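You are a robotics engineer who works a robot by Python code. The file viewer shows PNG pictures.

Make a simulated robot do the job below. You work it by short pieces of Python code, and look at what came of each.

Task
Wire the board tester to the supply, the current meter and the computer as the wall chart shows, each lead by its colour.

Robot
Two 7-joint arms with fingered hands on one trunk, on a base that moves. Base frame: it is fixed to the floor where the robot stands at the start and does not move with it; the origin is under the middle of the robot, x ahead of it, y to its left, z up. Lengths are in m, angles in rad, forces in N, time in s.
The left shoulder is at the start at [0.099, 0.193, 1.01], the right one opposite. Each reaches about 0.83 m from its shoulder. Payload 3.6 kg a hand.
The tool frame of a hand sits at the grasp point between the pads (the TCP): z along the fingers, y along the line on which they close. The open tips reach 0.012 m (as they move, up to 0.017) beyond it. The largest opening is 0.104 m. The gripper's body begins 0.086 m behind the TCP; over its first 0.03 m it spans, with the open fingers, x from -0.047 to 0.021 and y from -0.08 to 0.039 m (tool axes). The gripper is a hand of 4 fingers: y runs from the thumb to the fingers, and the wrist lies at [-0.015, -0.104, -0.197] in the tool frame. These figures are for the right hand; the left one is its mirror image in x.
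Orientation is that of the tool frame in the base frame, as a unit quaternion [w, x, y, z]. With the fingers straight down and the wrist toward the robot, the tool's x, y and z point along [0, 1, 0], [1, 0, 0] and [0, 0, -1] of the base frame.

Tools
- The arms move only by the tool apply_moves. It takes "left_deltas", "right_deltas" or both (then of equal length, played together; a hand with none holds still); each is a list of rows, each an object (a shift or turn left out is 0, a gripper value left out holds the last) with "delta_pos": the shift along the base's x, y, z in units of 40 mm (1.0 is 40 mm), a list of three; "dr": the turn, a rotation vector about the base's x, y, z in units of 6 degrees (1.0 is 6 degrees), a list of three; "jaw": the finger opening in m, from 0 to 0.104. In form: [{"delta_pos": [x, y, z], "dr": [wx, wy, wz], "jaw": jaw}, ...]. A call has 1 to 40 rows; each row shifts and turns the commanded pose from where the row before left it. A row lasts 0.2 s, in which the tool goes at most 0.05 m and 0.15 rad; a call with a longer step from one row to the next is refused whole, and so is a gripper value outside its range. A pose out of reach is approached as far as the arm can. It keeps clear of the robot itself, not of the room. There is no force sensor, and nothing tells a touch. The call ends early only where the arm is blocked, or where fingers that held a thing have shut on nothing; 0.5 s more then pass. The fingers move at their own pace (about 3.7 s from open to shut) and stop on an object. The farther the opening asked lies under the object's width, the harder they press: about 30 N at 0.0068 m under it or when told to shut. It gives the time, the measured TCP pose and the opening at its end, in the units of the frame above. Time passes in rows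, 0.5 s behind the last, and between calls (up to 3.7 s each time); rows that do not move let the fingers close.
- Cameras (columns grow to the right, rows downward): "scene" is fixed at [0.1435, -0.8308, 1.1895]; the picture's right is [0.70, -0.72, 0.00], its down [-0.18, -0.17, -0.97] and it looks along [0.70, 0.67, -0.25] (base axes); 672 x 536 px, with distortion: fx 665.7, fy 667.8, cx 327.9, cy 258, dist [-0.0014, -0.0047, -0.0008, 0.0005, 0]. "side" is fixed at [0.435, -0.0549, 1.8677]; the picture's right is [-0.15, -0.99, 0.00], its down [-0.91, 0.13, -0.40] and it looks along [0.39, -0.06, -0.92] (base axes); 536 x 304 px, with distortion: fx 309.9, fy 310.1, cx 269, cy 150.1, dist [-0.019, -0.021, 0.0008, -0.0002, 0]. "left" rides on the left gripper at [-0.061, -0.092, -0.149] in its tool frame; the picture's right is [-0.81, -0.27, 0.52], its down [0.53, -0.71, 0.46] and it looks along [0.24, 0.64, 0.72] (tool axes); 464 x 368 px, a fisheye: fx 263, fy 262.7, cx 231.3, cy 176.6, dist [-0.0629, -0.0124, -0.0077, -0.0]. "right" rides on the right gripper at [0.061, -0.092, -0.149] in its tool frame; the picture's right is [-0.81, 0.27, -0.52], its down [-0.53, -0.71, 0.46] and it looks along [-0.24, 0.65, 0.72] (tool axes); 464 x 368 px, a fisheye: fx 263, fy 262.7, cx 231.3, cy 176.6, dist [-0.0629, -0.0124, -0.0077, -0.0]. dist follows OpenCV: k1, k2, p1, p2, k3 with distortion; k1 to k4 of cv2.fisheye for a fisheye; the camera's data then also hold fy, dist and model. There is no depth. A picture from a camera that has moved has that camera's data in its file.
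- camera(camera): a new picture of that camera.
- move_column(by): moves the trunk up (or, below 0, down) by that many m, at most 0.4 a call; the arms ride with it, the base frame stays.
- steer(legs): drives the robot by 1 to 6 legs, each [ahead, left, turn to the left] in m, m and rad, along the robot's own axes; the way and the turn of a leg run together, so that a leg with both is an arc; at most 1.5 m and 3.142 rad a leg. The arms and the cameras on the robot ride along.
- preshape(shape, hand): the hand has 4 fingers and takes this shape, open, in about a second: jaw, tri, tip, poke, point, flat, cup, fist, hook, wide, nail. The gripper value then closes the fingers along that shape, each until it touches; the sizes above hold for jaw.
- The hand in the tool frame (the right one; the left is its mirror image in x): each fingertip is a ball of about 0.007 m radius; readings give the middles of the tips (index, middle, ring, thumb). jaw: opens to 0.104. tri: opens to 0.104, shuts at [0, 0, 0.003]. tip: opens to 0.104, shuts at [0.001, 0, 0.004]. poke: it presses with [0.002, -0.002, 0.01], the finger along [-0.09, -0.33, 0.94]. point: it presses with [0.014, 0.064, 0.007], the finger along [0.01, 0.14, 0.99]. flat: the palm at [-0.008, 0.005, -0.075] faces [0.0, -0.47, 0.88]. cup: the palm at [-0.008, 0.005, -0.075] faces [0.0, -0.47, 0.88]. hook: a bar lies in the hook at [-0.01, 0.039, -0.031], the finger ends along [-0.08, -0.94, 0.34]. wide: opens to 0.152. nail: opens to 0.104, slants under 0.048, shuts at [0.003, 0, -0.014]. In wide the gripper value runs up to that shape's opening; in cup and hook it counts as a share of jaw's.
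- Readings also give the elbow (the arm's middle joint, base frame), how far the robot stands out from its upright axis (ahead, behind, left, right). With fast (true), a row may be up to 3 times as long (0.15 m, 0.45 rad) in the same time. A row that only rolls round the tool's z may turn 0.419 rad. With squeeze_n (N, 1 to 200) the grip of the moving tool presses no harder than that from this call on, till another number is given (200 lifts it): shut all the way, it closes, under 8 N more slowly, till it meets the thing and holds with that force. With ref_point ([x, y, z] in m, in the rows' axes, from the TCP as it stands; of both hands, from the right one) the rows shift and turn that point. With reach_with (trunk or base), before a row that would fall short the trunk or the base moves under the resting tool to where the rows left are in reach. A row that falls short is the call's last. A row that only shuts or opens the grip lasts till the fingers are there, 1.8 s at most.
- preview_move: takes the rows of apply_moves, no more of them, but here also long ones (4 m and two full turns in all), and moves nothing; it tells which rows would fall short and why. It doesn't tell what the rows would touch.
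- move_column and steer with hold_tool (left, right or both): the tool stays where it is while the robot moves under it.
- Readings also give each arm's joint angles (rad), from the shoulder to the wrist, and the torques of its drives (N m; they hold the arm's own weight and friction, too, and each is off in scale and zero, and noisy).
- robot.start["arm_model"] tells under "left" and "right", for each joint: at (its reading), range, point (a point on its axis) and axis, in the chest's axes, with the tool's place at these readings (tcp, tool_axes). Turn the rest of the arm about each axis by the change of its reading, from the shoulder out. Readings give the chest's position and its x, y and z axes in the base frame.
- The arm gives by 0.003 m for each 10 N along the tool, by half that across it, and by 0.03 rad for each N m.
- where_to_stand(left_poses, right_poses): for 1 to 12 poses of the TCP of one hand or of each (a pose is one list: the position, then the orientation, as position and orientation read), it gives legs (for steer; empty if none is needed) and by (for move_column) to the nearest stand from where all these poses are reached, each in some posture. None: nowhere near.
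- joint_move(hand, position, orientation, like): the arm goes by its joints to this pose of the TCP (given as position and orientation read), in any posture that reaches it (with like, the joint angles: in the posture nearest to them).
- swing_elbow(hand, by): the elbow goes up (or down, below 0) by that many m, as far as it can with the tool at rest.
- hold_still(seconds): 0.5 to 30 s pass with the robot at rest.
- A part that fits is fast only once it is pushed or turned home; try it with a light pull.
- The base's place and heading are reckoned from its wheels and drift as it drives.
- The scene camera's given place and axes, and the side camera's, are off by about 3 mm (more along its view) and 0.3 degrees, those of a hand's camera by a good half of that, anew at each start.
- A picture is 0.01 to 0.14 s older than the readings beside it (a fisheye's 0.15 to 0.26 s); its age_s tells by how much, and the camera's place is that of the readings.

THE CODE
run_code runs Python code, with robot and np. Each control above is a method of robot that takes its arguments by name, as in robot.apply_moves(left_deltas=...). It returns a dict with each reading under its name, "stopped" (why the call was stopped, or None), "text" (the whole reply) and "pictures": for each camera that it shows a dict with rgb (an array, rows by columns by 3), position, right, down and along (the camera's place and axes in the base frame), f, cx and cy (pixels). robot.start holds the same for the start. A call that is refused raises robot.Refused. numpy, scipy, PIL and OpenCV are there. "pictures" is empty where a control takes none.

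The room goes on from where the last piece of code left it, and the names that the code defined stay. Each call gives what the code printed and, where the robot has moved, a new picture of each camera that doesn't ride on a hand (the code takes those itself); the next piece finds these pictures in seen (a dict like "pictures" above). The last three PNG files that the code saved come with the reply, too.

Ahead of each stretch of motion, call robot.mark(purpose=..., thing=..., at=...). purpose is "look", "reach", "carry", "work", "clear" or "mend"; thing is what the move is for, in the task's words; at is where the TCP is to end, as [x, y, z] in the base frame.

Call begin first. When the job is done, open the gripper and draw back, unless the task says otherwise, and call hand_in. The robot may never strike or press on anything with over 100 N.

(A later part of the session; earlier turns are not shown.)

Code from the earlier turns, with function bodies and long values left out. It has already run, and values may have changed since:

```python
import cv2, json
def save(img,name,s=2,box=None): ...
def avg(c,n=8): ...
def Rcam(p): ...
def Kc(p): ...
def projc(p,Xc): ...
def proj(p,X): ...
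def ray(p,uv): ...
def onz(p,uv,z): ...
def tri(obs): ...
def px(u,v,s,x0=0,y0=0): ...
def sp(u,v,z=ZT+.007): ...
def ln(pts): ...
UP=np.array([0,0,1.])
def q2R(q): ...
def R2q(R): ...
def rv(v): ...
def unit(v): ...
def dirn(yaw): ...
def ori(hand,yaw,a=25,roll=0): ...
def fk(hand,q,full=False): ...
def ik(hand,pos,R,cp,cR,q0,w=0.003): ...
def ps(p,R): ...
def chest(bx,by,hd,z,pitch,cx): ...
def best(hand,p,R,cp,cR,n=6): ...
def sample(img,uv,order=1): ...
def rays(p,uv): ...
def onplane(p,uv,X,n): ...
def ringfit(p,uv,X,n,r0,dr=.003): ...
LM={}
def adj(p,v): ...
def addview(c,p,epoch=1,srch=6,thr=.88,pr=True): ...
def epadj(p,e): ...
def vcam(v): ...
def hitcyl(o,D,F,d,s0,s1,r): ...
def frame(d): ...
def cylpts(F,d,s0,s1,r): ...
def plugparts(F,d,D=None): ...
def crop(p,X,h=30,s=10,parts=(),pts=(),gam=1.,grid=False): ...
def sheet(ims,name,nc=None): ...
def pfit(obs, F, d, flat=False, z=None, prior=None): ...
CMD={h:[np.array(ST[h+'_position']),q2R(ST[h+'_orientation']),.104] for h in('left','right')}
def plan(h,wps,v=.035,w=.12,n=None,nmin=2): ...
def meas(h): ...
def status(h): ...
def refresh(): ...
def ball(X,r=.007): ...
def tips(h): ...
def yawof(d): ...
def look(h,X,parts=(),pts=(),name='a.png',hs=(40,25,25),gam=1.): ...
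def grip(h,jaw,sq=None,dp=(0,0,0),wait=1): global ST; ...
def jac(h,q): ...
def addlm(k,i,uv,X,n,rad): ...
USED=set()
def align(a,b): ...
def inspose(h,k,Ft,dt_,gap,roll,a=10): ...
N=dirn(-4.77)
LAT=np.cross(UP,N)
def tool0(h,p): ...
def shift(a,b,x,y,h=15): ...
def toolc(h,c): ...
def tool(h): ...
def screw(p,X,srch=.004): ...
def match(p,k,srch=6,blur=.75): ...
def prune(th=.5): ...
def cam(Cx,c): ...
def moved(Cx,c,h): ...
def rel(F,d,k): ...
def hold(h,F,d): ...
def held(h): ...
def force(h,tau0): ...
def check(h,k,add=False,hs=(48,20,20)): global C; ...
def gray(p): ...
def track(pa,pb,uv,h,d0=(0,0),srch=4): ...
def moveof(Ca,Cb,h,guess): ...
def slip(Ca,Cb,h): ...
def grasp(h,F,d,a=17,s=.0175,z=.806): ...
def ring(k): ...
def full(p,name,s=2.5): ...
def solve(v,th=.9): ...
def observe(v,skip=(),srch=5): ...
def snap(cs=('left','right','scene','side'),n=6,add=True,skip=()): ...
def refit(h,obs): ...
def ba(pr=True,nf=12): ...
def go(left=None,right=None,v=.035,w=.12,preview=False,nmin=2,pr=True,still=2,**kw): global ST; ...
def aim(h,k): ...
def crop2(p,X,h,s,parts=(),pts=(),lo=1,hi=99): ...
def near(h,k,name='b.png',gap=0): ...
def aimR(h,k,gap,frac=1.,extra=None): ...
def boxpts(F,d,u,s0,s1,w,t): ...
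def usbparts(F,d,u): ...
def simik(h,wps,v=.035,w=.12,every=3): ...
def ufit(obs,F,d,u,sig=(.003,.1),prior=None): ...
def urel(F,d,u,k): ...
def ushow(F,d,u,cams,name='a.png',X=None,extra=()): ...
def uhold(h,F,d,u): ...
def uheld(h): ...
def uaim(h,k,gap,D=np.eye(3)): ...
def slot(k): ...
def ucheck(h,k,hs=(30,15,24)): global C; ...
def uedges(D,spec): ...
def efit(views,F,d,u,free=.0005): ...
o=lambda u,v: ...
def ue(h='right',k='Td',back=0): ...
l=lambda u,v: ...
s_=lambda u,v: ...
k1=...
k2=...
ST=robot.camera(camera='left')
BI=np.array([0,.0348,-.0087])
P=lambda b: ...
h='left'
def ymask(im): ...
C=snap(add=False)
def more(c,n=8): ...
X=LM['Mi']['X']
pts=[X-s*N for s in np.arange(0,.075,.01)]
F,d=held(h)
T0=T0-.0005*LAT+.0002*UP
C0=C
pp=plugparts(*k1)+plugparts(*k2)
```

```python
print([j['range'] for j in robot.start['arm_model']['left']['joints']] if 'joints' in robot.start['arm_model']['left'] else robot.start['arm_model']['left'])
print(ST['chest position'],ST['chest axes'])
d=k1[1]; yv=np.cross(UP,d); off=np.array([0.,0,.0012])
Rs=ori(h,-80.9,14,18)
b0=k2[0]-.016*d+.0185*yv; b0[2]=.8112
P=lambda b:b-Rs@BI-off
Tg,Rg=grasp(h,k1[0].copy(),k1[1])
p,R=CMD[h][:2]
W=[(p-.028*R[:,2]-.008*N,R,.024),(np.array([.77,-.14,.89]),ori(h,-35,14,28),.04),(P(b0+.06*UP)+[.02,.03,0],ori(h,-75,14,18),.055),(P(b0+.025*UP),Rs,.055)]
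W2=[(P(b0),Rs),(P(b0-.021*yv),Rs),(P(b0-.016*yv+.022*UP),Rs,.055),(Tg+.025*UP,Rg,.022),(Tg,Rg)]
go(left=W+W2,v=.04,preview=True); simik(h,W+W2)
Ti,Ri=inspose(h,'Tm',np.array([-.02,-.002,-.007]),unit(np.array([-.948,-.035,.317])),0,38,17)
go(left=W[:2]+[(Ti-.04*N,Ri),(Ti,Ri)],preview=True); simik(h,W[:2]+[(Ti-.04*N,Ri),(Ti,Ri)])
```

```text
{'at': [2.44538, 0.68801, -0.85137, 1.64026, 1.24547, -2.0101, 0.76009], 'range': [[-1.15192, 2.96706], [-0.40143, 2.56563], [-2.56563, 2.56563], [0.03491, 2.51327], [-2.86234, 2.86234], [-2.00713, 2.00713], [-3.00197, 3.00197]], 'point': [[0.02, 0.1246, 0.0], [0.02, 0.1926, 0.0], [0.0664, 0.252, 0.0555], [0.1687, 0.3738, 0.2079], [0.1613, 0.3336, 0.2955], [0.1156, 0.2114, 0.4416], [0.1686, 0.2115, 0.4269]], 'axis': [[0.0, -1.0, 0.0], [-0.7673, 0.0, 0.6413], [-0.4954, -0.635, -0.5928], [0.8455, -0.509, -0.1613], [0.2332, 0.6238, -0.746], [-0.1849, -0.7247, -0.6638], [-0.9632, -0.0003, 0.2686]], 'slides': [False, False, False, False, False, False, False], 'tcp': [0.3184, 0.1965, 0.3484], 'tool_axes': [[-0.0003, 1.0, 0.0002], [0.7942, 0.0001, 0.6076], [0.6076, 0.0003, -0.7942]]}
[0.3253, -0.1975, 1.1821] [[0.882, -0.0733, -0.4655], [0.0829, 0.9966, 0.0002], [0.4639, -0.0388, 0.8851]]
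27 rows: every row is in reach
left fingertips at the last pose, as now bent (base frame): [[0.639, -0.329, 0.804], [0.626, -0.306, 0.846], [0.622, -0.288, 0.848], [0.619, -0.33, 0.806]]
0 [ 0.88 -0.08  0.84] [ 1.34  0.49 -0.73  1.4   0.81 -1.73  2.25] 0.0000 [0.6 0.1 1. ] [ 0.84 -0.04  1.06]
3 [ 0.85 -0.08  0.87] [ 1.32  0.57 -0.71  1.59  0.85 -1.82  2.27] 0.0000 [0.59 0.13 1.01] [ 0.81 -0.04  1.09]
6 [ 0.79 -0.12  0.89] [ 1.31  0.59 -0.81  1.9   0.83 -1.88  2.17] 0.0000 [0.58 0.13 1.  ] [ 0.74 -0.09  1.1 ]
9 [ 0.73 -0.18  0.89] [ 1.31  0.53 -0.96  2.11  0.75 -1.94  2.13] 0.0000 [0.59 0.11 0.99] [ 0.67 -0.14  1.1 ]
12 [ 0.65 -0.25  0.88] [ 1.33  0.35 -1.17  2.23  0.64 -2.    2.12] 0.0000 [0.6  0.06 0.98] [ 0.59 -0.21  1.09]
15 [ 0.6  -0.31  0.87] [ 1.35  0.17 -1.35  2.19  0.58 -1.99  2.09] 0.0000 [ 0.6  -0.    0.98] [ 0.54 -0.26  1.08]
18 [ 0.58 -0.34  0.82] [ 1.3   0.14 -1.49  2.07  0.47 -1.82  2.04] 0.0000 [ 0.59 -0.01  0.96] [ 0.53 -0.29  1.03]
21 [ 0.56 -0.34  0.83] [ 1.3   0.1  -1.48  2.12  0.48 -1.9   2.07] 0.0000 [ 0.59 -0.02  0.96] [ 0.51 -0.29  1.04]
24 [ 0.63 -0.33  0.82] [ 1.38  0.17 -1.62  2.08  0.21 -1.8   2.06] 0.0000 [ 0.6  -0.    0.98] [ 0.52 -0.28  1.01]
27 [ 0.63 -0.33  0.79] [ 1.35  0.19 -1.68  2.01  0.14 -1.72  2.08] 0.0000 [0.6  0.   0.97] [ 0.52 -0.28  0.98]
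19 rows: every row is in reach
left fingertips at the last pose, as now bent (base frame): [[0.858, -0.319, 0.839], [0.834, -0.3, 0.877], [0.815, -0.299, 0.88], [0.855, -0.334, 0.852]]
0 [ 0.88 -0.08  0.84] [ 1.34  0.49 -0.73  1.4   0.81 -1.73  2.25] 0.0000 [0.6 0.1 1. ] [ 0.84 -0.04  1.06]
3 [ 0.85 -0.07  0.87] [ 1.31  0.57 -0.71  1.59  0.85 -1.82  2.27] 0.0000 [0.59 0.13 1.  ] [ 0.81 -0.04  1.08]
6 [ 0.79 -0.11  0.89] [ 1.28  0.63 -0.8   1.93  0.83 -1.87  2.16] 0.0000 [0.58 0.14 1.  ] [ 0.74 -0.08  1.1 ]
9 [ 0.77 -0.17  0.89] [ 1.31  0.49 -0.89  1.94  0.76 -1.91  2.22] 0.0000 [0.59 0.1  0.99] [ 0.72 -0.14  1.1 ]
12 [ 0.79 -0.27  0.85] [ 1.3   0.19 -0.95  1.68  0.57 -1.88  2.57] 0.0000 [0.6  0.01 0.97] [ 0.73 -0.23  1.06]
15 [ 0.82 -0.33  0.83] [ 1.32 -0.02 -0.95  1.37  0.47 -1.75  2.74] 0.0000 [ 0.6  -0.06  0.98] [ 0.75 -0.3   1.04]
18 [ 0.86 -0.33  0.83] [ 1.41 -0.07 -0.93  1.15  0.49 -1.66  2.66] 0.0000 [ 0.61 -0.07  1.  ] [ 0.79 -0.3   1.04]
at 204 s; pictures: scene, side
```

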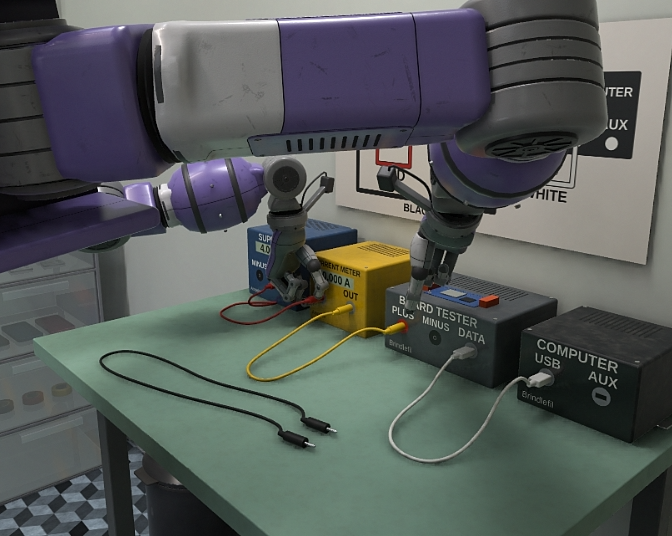

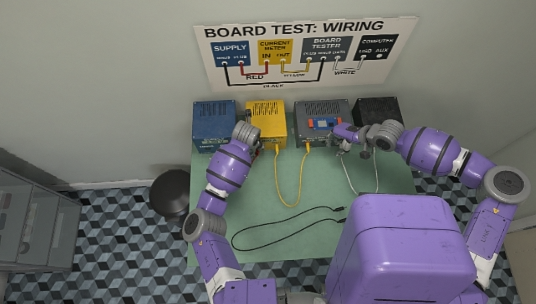

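```python
p,R=CMD[h][:2]
robot.mark(purpose='clear',thing='red lead plug in meter IN',at=(p-.03*R[:,2]).tolist())
grip(h,.026,dp=.0045*N,wait=0); USED.add('Mi')
p,R=CMD[h][:2]
Rs=ori(h,-80.9,17,18); off=np.array([-.001,.001,0])
b0=k2[0]-.016*d+.018*yv; b0[2]=.8112
robot.mark(purpose='reach',thing='black lead plug',at=P(b0).tolist())
W=[(p-.028*R[:,2]-.008*N,R,.026),(np.array([.77,-.14,.89]),ori(h,-35,18,28),.04),(P(b0+.055*UP)+[.025,.035,0],ori(h,-75,20,20),.055),(P(b0+.022*UP),Rs,.055)]
go(left=W,still=3)
C=snap(add=False); print((tool(h)[0]-CMD[h][0])*1e3)
p,R=tool(h); t=p+np.array(ST['left_fingertips'])[[0,3]]@R.T; print(t[0]-b0)
pp=plugparts(*k1)+plugparts(*k2)
sheet([crop(C['scene'],t.mean(0)-[0,0,.01],80,6,pp,t),crop(C['left'],b0,60,8,pp,t)],'a.png')
X=LM['Mi']['X']; pp=plugparts(X,N)[::2]+plugparts(LM['Sp']['X'],N)[::2]+plugparts(LM['Mo']['X'],N)[::2]; more('scene')
sheet([crop2(C['scene'],X-.015*N,60,8,pp),crop2(C['right'],X-.015*N,60,8,pp)],'b.png')
```

```text
None
left t 205.9 pos [ 0.8857 -0.086   0.8353] err mm [-1.3  0.4  1.1] deg [0.2 0.3 0.2] w 0.028 
  q [1.356, 0.466, -0.747, 1.347, 0.798, -1.717, 2.238] tau [16.04, 2.64, 7.06, 3.09, -0.02, 0.11, 0.24] elbow [0.6004, 0.096, 1.0053] 
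  tips [[-0.002, 0.0216, -0.0146], [0.0081, -0.0034, -0.0485], [0.0251, -0.0068, -0.056], [-0.0022, -0.0209, -0.0151]]
left t 210.4 pos [ 0.5755 -0.342   0.8354] err mm [-2.3  0.7 -0.6] deg [ 0.  -0.2  0.5] w 0.0544 
  q [1.386, 0.152, -1.525, 2.129, 0.522, -1.805, 2.15] tau [10.45, -1.75, 7.52, 2.49, -0.41, 0.11, 0.21] elbow [0.6048, -0.0097, 0.9801] 
  tips [[-0.0008, 0.0337, -0.0091], [0.0081, -0.0034, -0.0485], [0.0251, -0.0068, -0.056], [0.0001, -0.0352, -0.0101]]
left Sm pM1 pM2 sM2 d [-0.   0.4  0.5 -3.3 -1.8  0.6] rms 0.16
right Sm c5 t1 t2 t3 t4 pS pM1 pM2 pT1 pC1 sS2 sM1 sM2 sT1 sT2 sC1 d [-0.6  0.5  0.4  1.4  0.3 -0.4] rms 0.12
[ 0.0792  1.185  -1.1427]
[ 0.0003 -0.0004  0.022 ]
at 210 s; pictures: scene, side, a.png, b.png
```

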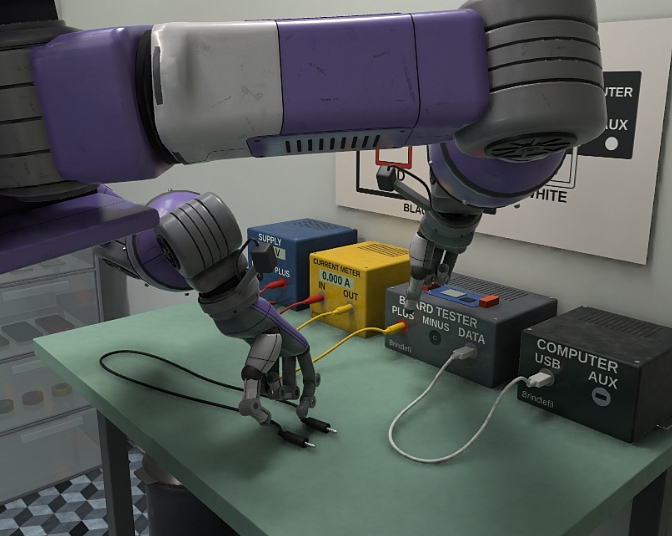

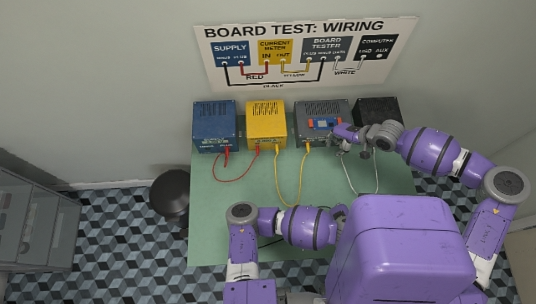

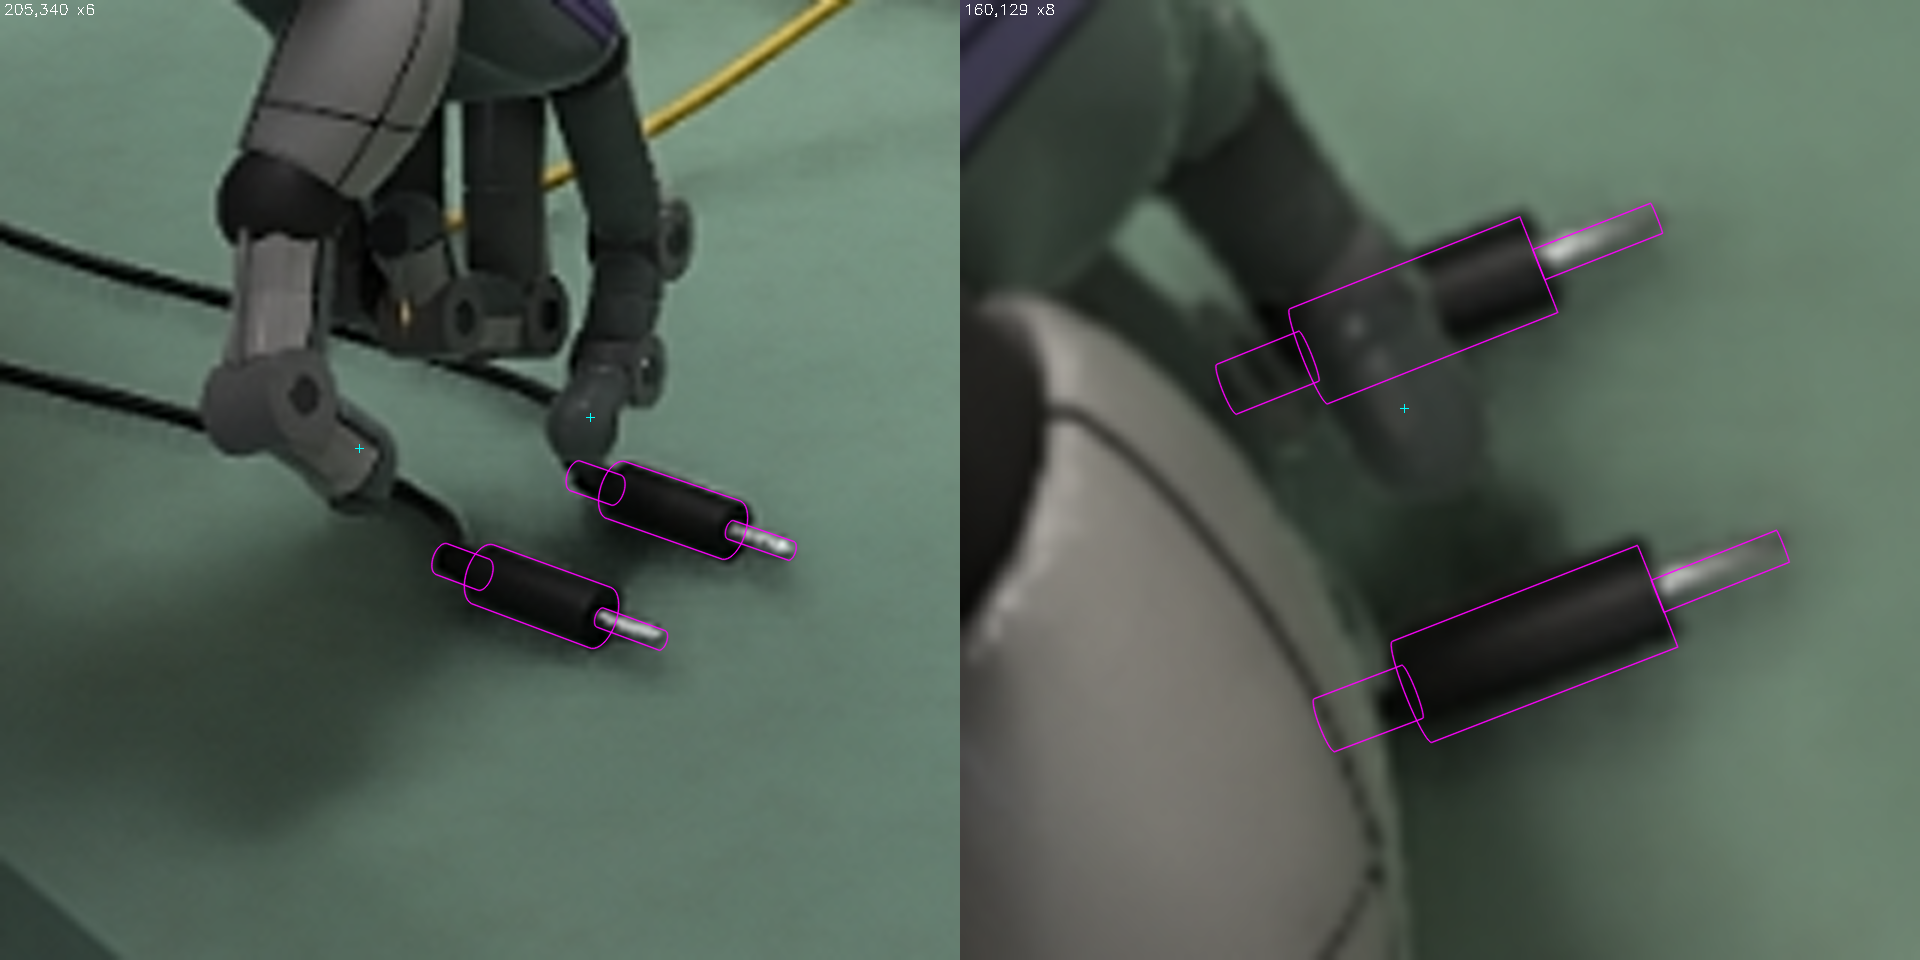

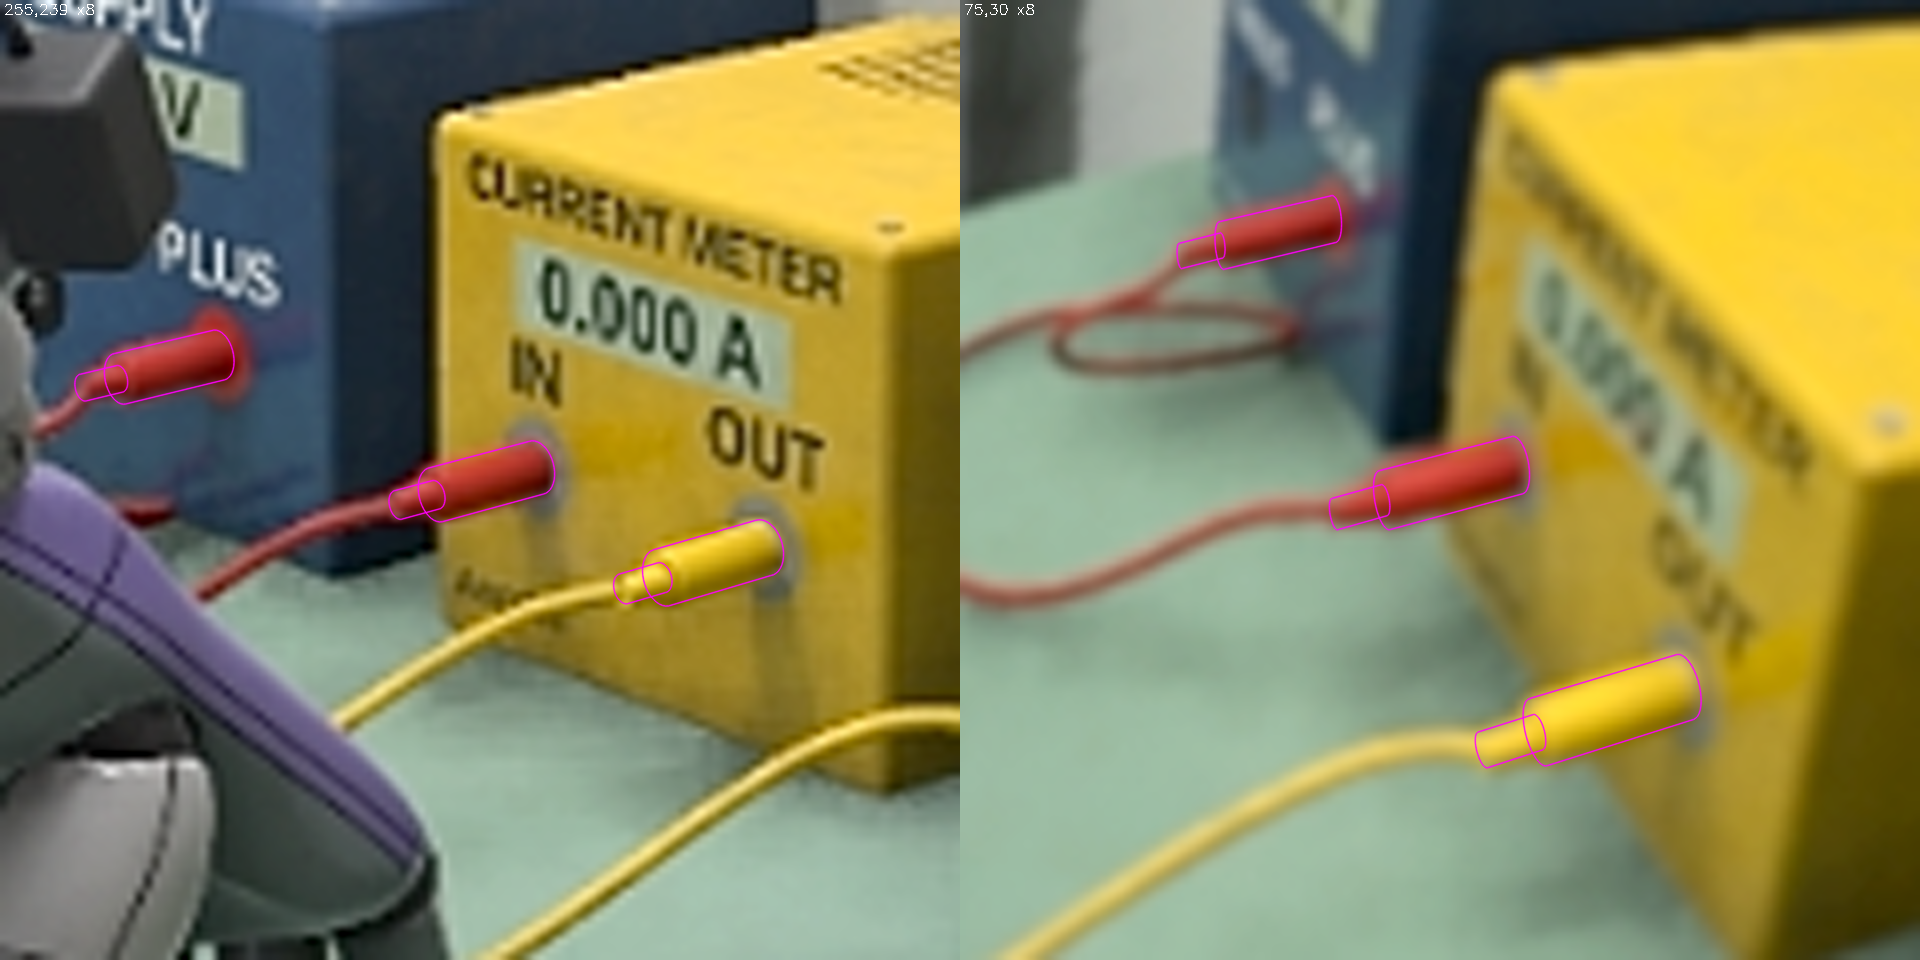

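```python
Tg,Rg=grasp(h,k1[0].copy(),k1[1],s=.018); Tg=Tg-np.array([.0003,.001,-.001])
robot.mark(purpose='work',thing='black lead plug (make room beside its twin)',at=P(b0-.02*yv).tolist())
go(left=[(P(b0+.0003*UP),Rs),(P(b0-.020*yv+.0003*UP),Rs)],v=.009,still=0)
robot.mark(purpose='reach',thing='black lead plug',at=Tg.tolist())
go(left=[(P(b0-.016*yv+.024*UP),Rs,.055),(Tg+.025*UP,Rg,.023)],v=.018,still=3)
C=snap(add=False)
t=tips(h); pp=plugparts(*k1)+plugparts(*k2); print((tool(h)[0]-CMD[h][0])*1e3)
sheet([crop(C['scene'],t.mean(0)-[0,0,.01],70,7,pp,t),crop(C['left'],b0,70,7,pp,t)],'a.png')
```

```text
left t 212.8 pos [ 0.5551 -0.3448  0.8141] err mm [-3.   1.  -0.2] deg [ 0.1 -0.   0.3] w 0.0544 
  q [1.33, 0.136, -1.578, 2.122, 0.452, -1.799, 2.169] tau [9.92, -2.02, 6.96, 3.28, -0.42, 0.01, 0.27] elbow [0.593, -0.0091, 0.9639] 
  tips [[-0.0008, 0.0337, -0.0091], [0.0081, -0.0034, -0.0485], [0.0251, -0.0068, -0.056], [0.0001, -0.0352, -0.0101]]
left t 215.7 pos [ 0.6334 -0.329   0.817 ] err mm [-0.7  2.4 -0.3] deg [0.4 0.1 0.2] w 0.0226 
  q [1.45, 0.171, -1.696, 2.07, 0.241, -1.784, 2.14] tau [10.89, -1.77, 7.83, 2.47, -0.66, -0.04, 0.22] elbow [0.6138, -0.0009, 0.9939] 
  tips [[-0.0037, 0.0159, -0.0146], [0.0092, -0.0036, -0.048], [0.0251, -0.0068, -0.056], [-0.0021, -0.019, -0.0162]]
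left Sm Tm Ca t5 pS pM1 pM2 pT1 pT3 pC2 d [-1.   0.7 -1.1 -1.4 -1.  -0.6] rms 0.11
right Sm c5 t1 t2 t3 t4 pS pM1 pM2 pT1 pC1 pC2 sS2 sM1 sM2 sT1 sT2 sC1 d [-0.6  0.5  0.4  1.3  0.4 -0.2] rms 0.13
[-0.0511  2.595  -0.3282]
at 216 s; pictures: scene, side, a.png
```

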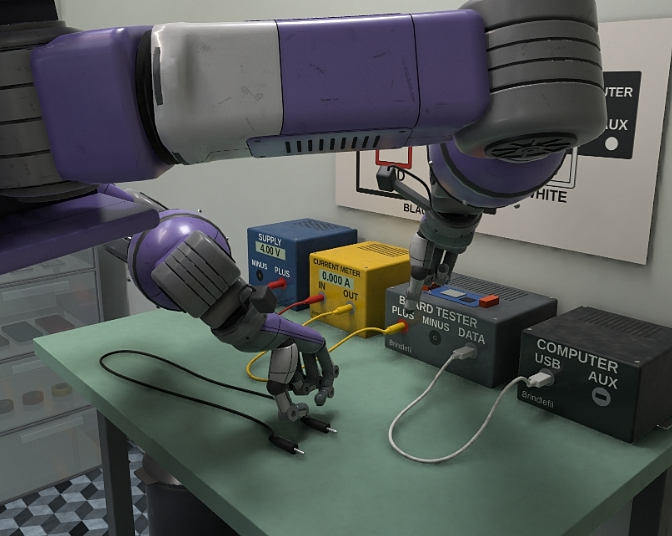

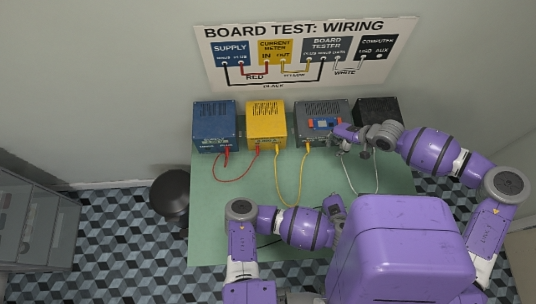

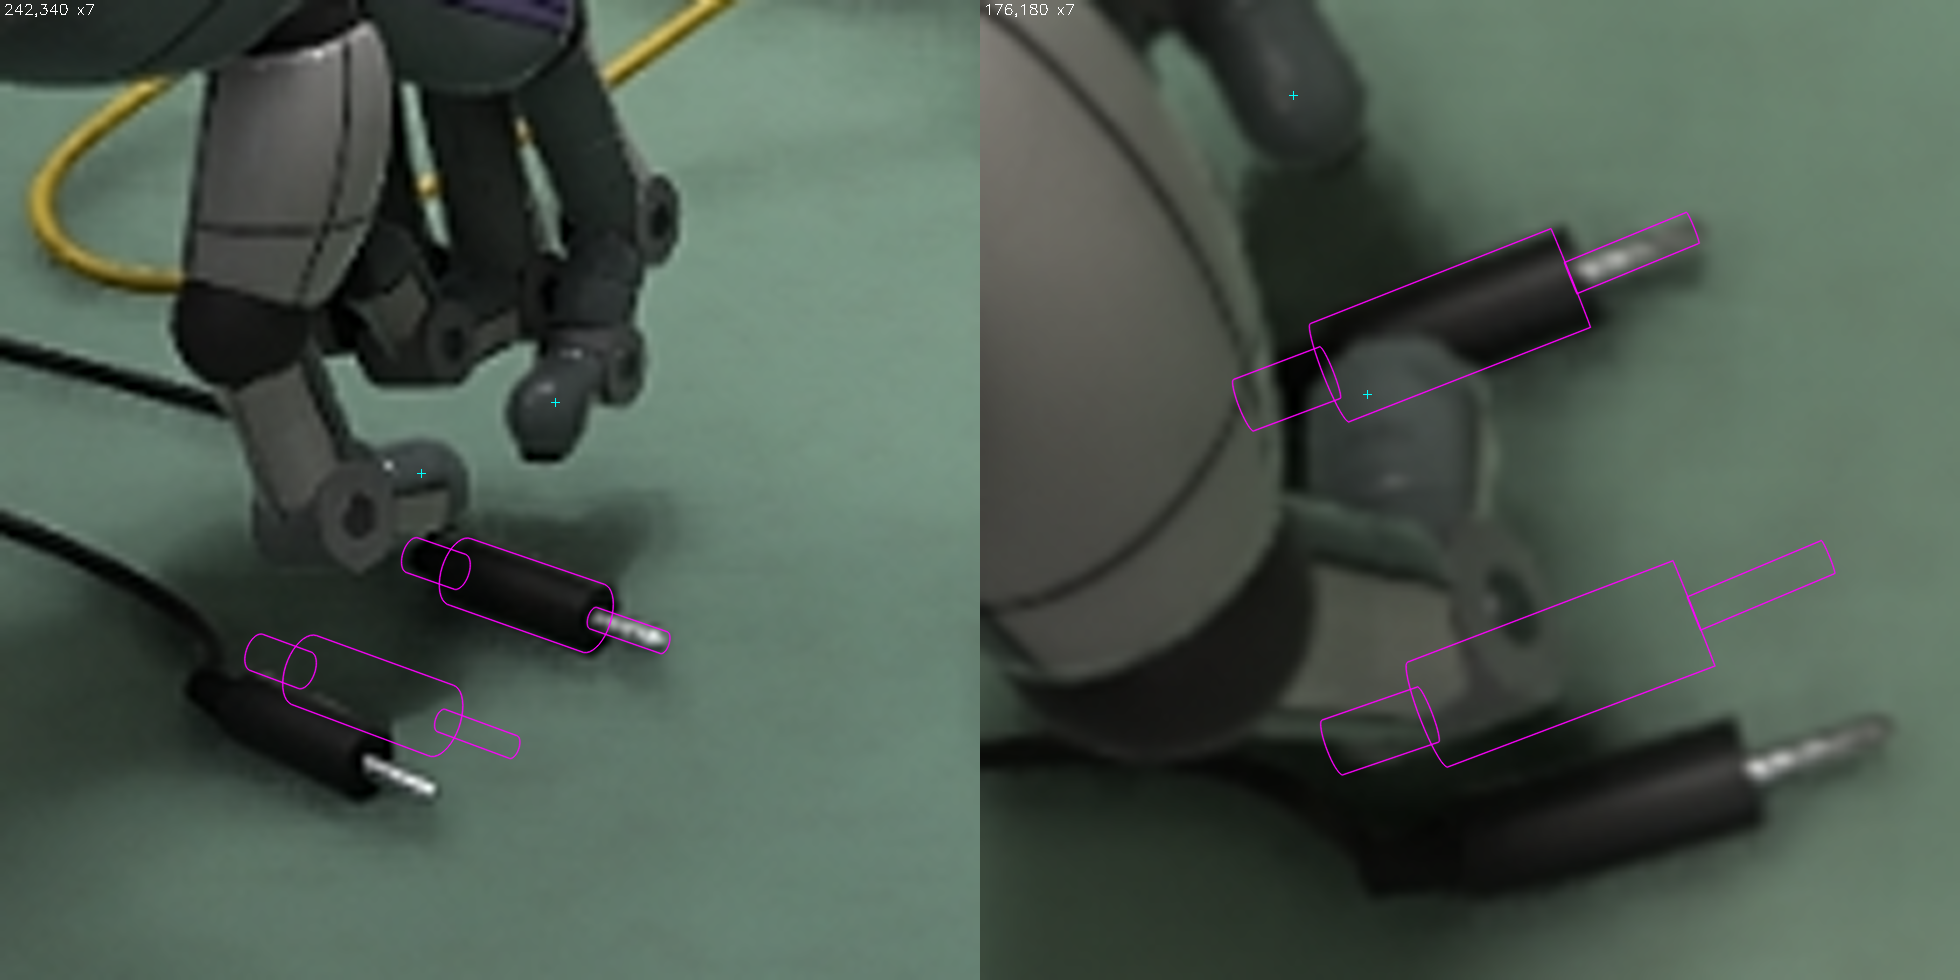

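```python
cl,cs=C['left'],C['scene']
k2=pfit([(cl,px(768,771,7,176,180),0),(cl,px(912,724,7,176,180),.014),(cl,px(480,850,7,176,180),None),(cs,px(368,762,7,242,340),0),(cs,px(438,792,7,242,340),.014)],*k2,flat=True,z=.8046)
Tg,Rg=grasp(h,k1[0].copy(),k1[1],s=.0175,z=.8066); Tg=Tg-np.array([-.0003,.0031,-.0003])
tau0=np.array(ST['left_joint torques'])
go(left=[(Tg,Rg)],v=.008,still=1)
print(force(h,tau0))
grip(h,0,5,wait=2)
C=snap(add=False); print((tool(h)[0]-CMD[h][0])*1e3, force(h,tau0))
t=tips(h); pp=plugparts(*k1)
look(h,k1[0]-.01*k1[1],pp,t,hs=(40,30,24),gam=.7)
```

```text
F [ 0.5794 -0.3541  0.8049] yaw -86.2 pitch 0.0 res [-0.2 -0.1 -0.3 -0.   0.1  0.4  0.6 -0.1  0.8  0.   0.6 -0.  -0.  -0.  -0.  -0. ]
left t 217.6 pos [ 0.6348 -0.3321  0.7933] err mm [0.  1.9 1.1] deg [0.4 0.1 0.2] w 0.023 
  q [1.424, 0.168, -1.737, 2.007, 0.201, -1.721, 2.155] tau [10.48, -1.23, 6.84, 2.25, -0.33, -0.11, 0.19] elbow [0.6065, -0.0031, 0.9874] 
  tips [[-0.0024, 0.0187, -0.014], [0.009, -0.0035, -0.047], [0.025, -0.0065, -0.0551], [-0.0026, -0.0189, -0.0153]]
[ 0.5 -0.4  1.7]
None
left t 219.6 pos [ 0.6348 -0.3319  0.7934] err mm [0.  2.1 1.2] deg [0.4 0.1 0.2] w 0.0065 
  q [1.424, 0.168, -1.737, 2.009, 0.201, -1.723, 2.157] tau [10.56, -1.84, 7.09, 2.42, -0.22, -0.04, 0.2] elbow [0.607, -0.003, 0.9851] 
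  tips [[-0.0047, 0.0091, -0.0129], [0.0085, -0.0035, -0.0547], [0.0247, -0.0049, -0.0625], [-0.0029, -0.0133, -0.0147]]
left Sm Tm Ca t5 pS pM1 pM2 pT1 d [-0.8  0.5  0.  -0.3 -1.6  2.8] rms 0.06
right Sm c5 t1 t2 t3 t4 pS pM1 pM2 pT1 pC1 pC2 sS2 sM1 sM2 sT1 sT2 sC1 d [-0.5  0.5  0.4  1.4  0.1 -0.4] rms 0.13
[-0.0584  3.0043  1.5148] [ 1.1 -0.2  1.4]
at 220 s; pictures: scene, side, a.png
```

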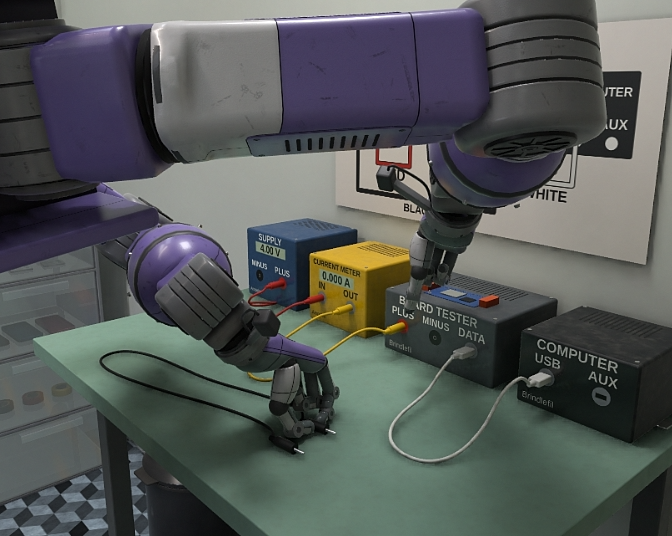

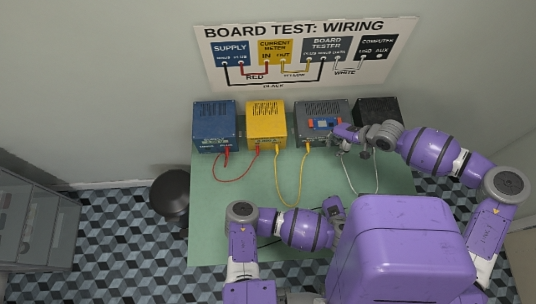

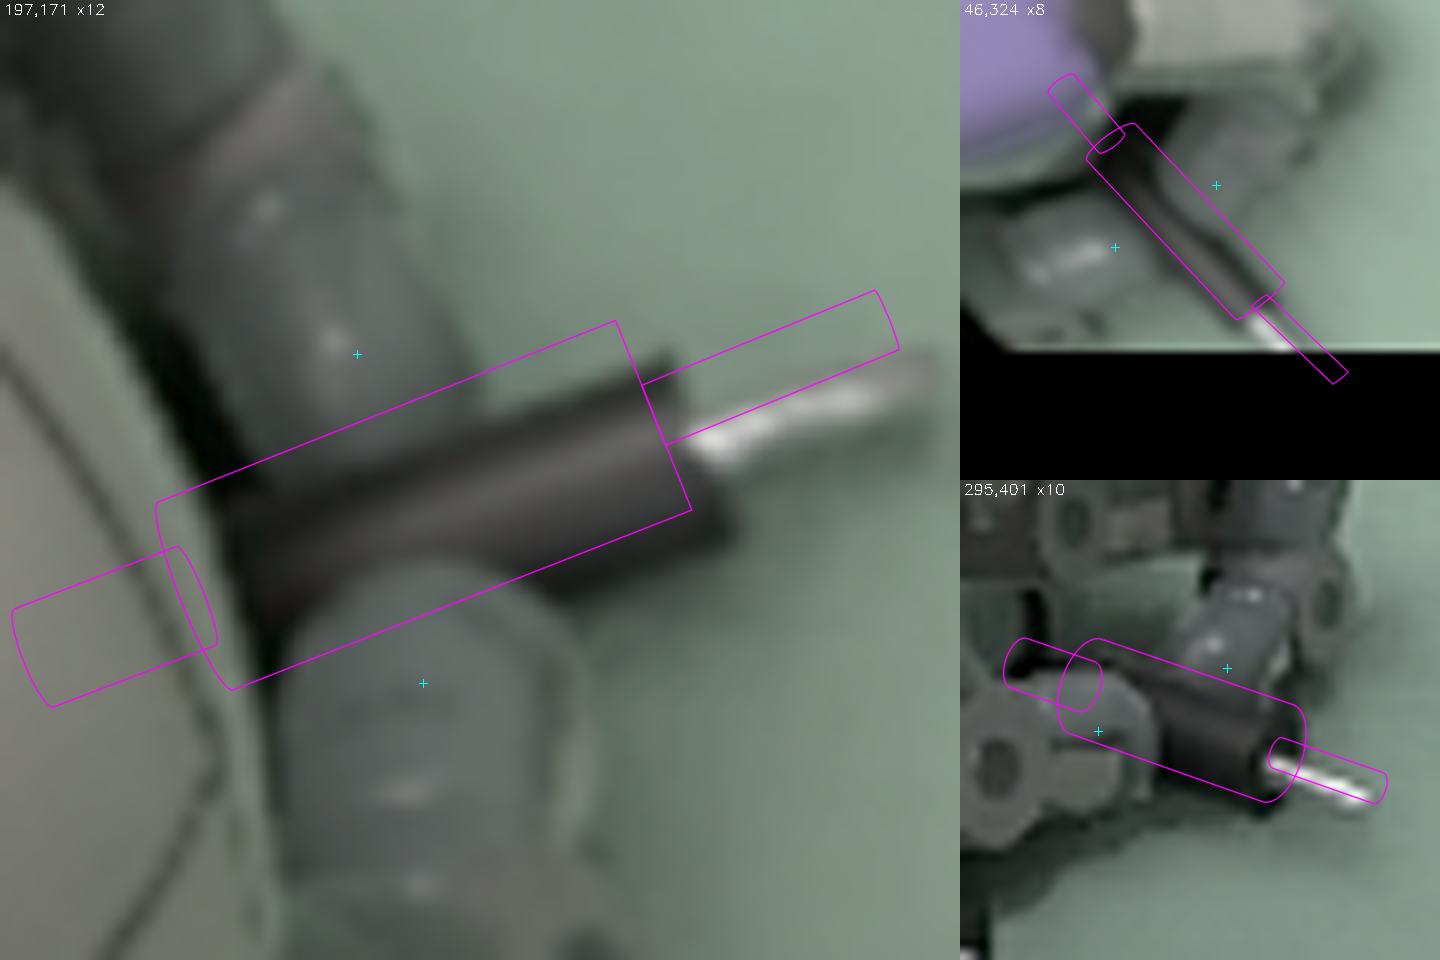

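```python
cl,cr,cs=C['left'],C['right'],C['scene']
F,d=pfit([(cl,px(706,445,12,197,171),0),(cl,px(938,372,12,197,171),.014),(cl,px(260,585,12,197,171),None),
          (cs,px(308,763,10,295,401),0),(cs,px(412,800,10,295,401),.014)],*k1,prior=lambda G,dd:[dd[2]*15])
hold(h,F,d); p,R=tool(h); Ft,dt_=(F-p)@R,d@R; print(Ft,dt_)
Cg=C
Ti,Ri=inspose(h,'Sm',Ft,dt_,.024,38,17); Ti=Ti-.003*LAT+.002*UP
p,R=CMD[h][:2]
W=[(p+[0,0,.025],R),(np.array([.665,-.275,.885]),ori(h,-74,30,5)),(np.array([.745,-.17,.94]),ori(h,-52,38,12)),(np.array([.805,-.04,.95]),ori(h,-25,36,22)),(np.array([.825,.07,.90]),ori(h,-6,24,34)),(Ti-.018*N+[0,0,.01],Ri),(Ti,Ri)]
go(left=W,v=.032,preview=True); simik(h,W,v=.032)
```

```text
F [ 0.6661 -0.3418  0.7363] yaw -98.5 pitch -1.1 res [-0.4  9.  -5.1 13.4  1.1 15.  -8.1 11.9 -6.4  0.   0.  -0.  -0.2 -0.  -0.3]
[0.0016 0.0291 0.0595] [-0.9073 -0.3032  0.2914]
27 rows: every row is in reach
left fingertips at the last pose, as now bent (base frame): [[0.878, 0.12, 0.916], [0.86, 0.129, 0.957], [0.842, 0.126, 0.964], [0.882, 0.104, 0.93]]
0 [ 0.63 -0.33  0.8 ] [ 1.43  0.17 -1.73  2.01  0.21 -1.72  2.15] 0.0000 [ 0.61 -0.    0.99] [ 0.52 -0.28  0.98]
3 [ 0.64 -0.32  0.85] [ 1.47  0.25 -1.63  2.16  0.27 -1.77  2.16] 0.0000 [0.62 0.02 1.  ] [ 0.53 -0.25  1.03]
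6 [ 0.68 -0.26  0.9 ] [ 1.47  0.52 -1.47  2.37  0.32 -1.68  2.26] 0.0000 [0.61 0.1  1.02] [ 0.55 -0.18  1.07]
9 [ 0.72 -0.2   0.93] [ 1.48  0.7  -1.29  2.4   0.44 -1.65  2.37] 0.0000 [0.59 0.16 1.04] [ 0.59 -0.13  1.1 ]
12 [ 0.77 -0.13  0.94] [ 1.47  0.85 -1.16  2.34  0.58 -1.64  2.47] 0.0000 [0.57 0.19 1.06] [ 0.63 -0.08  1.11]
15 [ 0.8  -0.05  0.95] [ 1.45  0.99 -1.04  2.24  0.73 -1.62  2.56] 0.0000 [0.54 0.23 1.08] [ 0.67 -0.03  1.13]
18 [0.82 0.03 0.92] [ 1.38  1.15 -0.98  2.09  0.9  -1.44  2.54] 0.0000 [0.51 0.26 1.09] [0.7  0.04 1.11]
21 [0.83 0.08 0.9 ] [ 1.41  1.14 -0.94  1.81  1.13 -1.48  2.44] 0.0000 [0.51 0.26 1.1 ] [0.76 0.1  1.11]
24 [0.87 0.11 0.92] [ 1.58  0.97 -0.95  1.43  1.22 -1.71  2.35] 0.0000 [0.56 0.22 1.1 ] [0.83 0.13 1.14]
26 [0.88 0.1  0.91] [ 1.59  0.92 -0.96  1.35  1.2  -1.69  2.31] 0.0000 [0.57 0.21 1.1 ] [0.84 0.12 1.13]
at 220 s; pictures: scene, side
```

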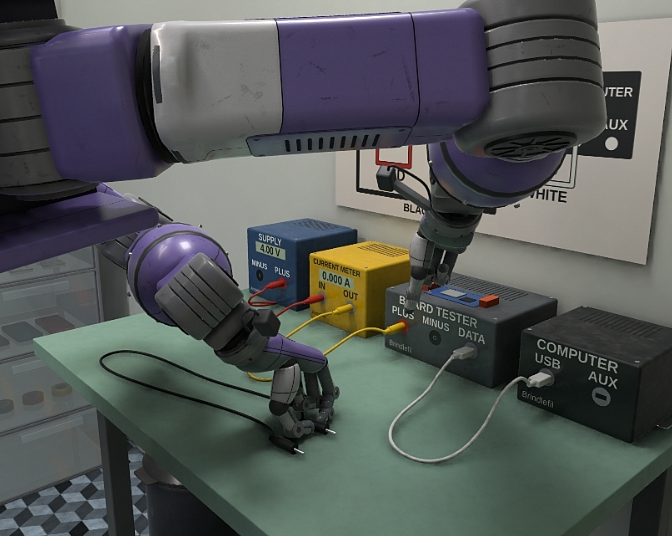

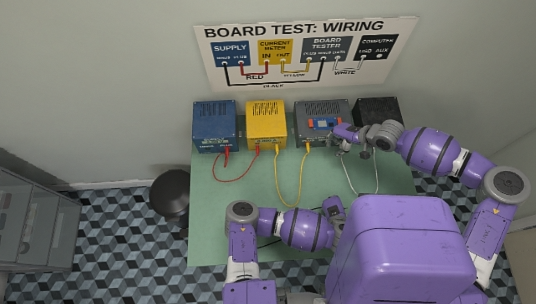

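```python
F,d=pfit([(cl,px(706,445,12,197,171),0),(cl,px(938,372,12,197,171),.014),(cl,px(260,585,12,197,171),None),
          (cs,px(308,283,10,295,401),0),(cs,px(412,320,10,295,401),.014)],*k1,prior=lambda G,dd:[dd[2]*15])
hold(h,F,d); p,R=tool(h); Ft,dt_=(F-p)@R,d@R; print(Ft,dt_)
assert np.linalg.norm(Ft-[-.022,-.003,-.007])<.004 and np.linalg.norm(dt_-[-.95,-.05,.3])<.08
Ti,Ri=inspose(h,'Sm',Ft,dt_,.024,38,17); Ti=Ti-.003*LAT+.002*UP
p,R=CMD[h][:2]
W=[(p+[0,0,.025],R),(np.array([.665,-.275,.885]),ori(h,-74,28,5)),(np.array([.745,-.17,.94]),ori(h,-52,33,12)),(np.array([.805,-.04,.95]),ori(h,-25,30,22)),(np.array([.825,.07,.90]),ori(h,-6,22,34)),(Ti-.018*N+[0,0,.01],Ri),(Ti,Ri)]
rows=plan(h,W,.028,.12)[0]; txt=robot.preview_move(left_deltas=rows[:40])['text']; print(len(rows),txt); assert 'every row is in reach' in txt
robot.mark(purpose='carry',thing='black lead plug to supply MINUS',at=(Ti+.024*N).tolist())
go(left=W[:1],v=.008,still=0,squeeze_n=9)
go(left=W[1:],v=.028,still=3,squeeze_n=14)
tau0=np.array(ST['left_joint torques'])
check(h,'Sm',add='left'); slip(Cg,C,h); more('scene')
sheet([cv2.resize(C[c]['rgb'],None,fx=2,fy=2,interpolation=cv2.INTER_CUBIC) for c in('left','right')],'b.png')
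X=LM['Sm']['X']; pts=[X-s*N for s in np.arange(0,.075,.01)]; F,d=held(h)
sheet([crop2(C['scene'],F-.005*N,24,20,pts=pts),crop2(C['right'],F-.005*N,24,20,pts=pts)],'c.png')
```

```text
F [ 0.633  -0.3492  0.806 ] yaw -85.6 pitch -0.3 res [-0.5  0.2  0.5 -0.4  0.   0.3 -0.  -0.6  0.3 -0.  -0.   0.  -0.  -0.  -0.1]
[-0.0205 -0.0046 -0.0067] [-0.9528 -0.0821  0.2922]
29 every row is in reach
left fingertips at the last pose, as now bent (base frame): [[0.868, 0.107, 0.839], [0.847, 0.12, 0.877], [0.828, 0.12, 0.881], [0.867, 0.091, 0.854]]
left t 221.1 pos [ 0.6345 -0.3335  0.8154] err mm [-0.3  0.5 -1.8] deg [0.4 0.1 0.2] w 0.0058 
  q [1.443, 0.162, -1.691, 2.056, 0.237, -1.778, 2.133] tau [11.41, -1.98, 7.74, 2.51, -0.56, -0.08, 0.19] elbow [0.6131, -0.0048, 0.9904] 
  tips [[-0.0047, 0.0091, -0.0129], [0.0077, -0.0029, -0.0563], [0.0249, -0.0046, -0.0638], [-0.0029, -0.0133, -0.0147]]
left t 227.4 pos [0.8682 0.0926 0.8334] err mm [-0.5  2.2 -0.4] deg [0.2 0.2 0. ] w 0.0052 
  q [1.354, 0.979, -0.937, 1.468, 1.115, -1.393, 2.197] tau [13.19, 6.86, 8.81, 1.44, -0.11, 0.22, 0.25] elbow [0.5407, 0.223, 1.0641] 
  tips [[-0.0047, 0.0091, -0.0129], [0.0089, -0.002, -0.0584], [0.0254, -0.0043, -0.0659], [-0.0029, -0.0133, -0.0147]]
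left sS1 d [-3.7  2.5  2.  -3.5 -5.2  0. ] rms 0.04
right c5 t1 t2 t3 t4 pM1 pM2 pT1 pC1 sS2 sM1 sM2 sT1 sT2 sC1 d [-0.7  0.4  0.3  1.4  0.5 -0.3] rms 0.09
Sm tip (ahead,left,up) mm [-13.9   0.5  -0.7] dir deg (left,up) [-0.1 -0.3]
tool-cmd [-4.   3.6 -2.5] force [0. 0. 0.]
plug, thumb, index px [array([1.6, 2.8]), array([ 0.4, -0.2]), array([2.7, 1.6])]
at 228 s; pictures: scene, side, a.png, b.png, c.png
```

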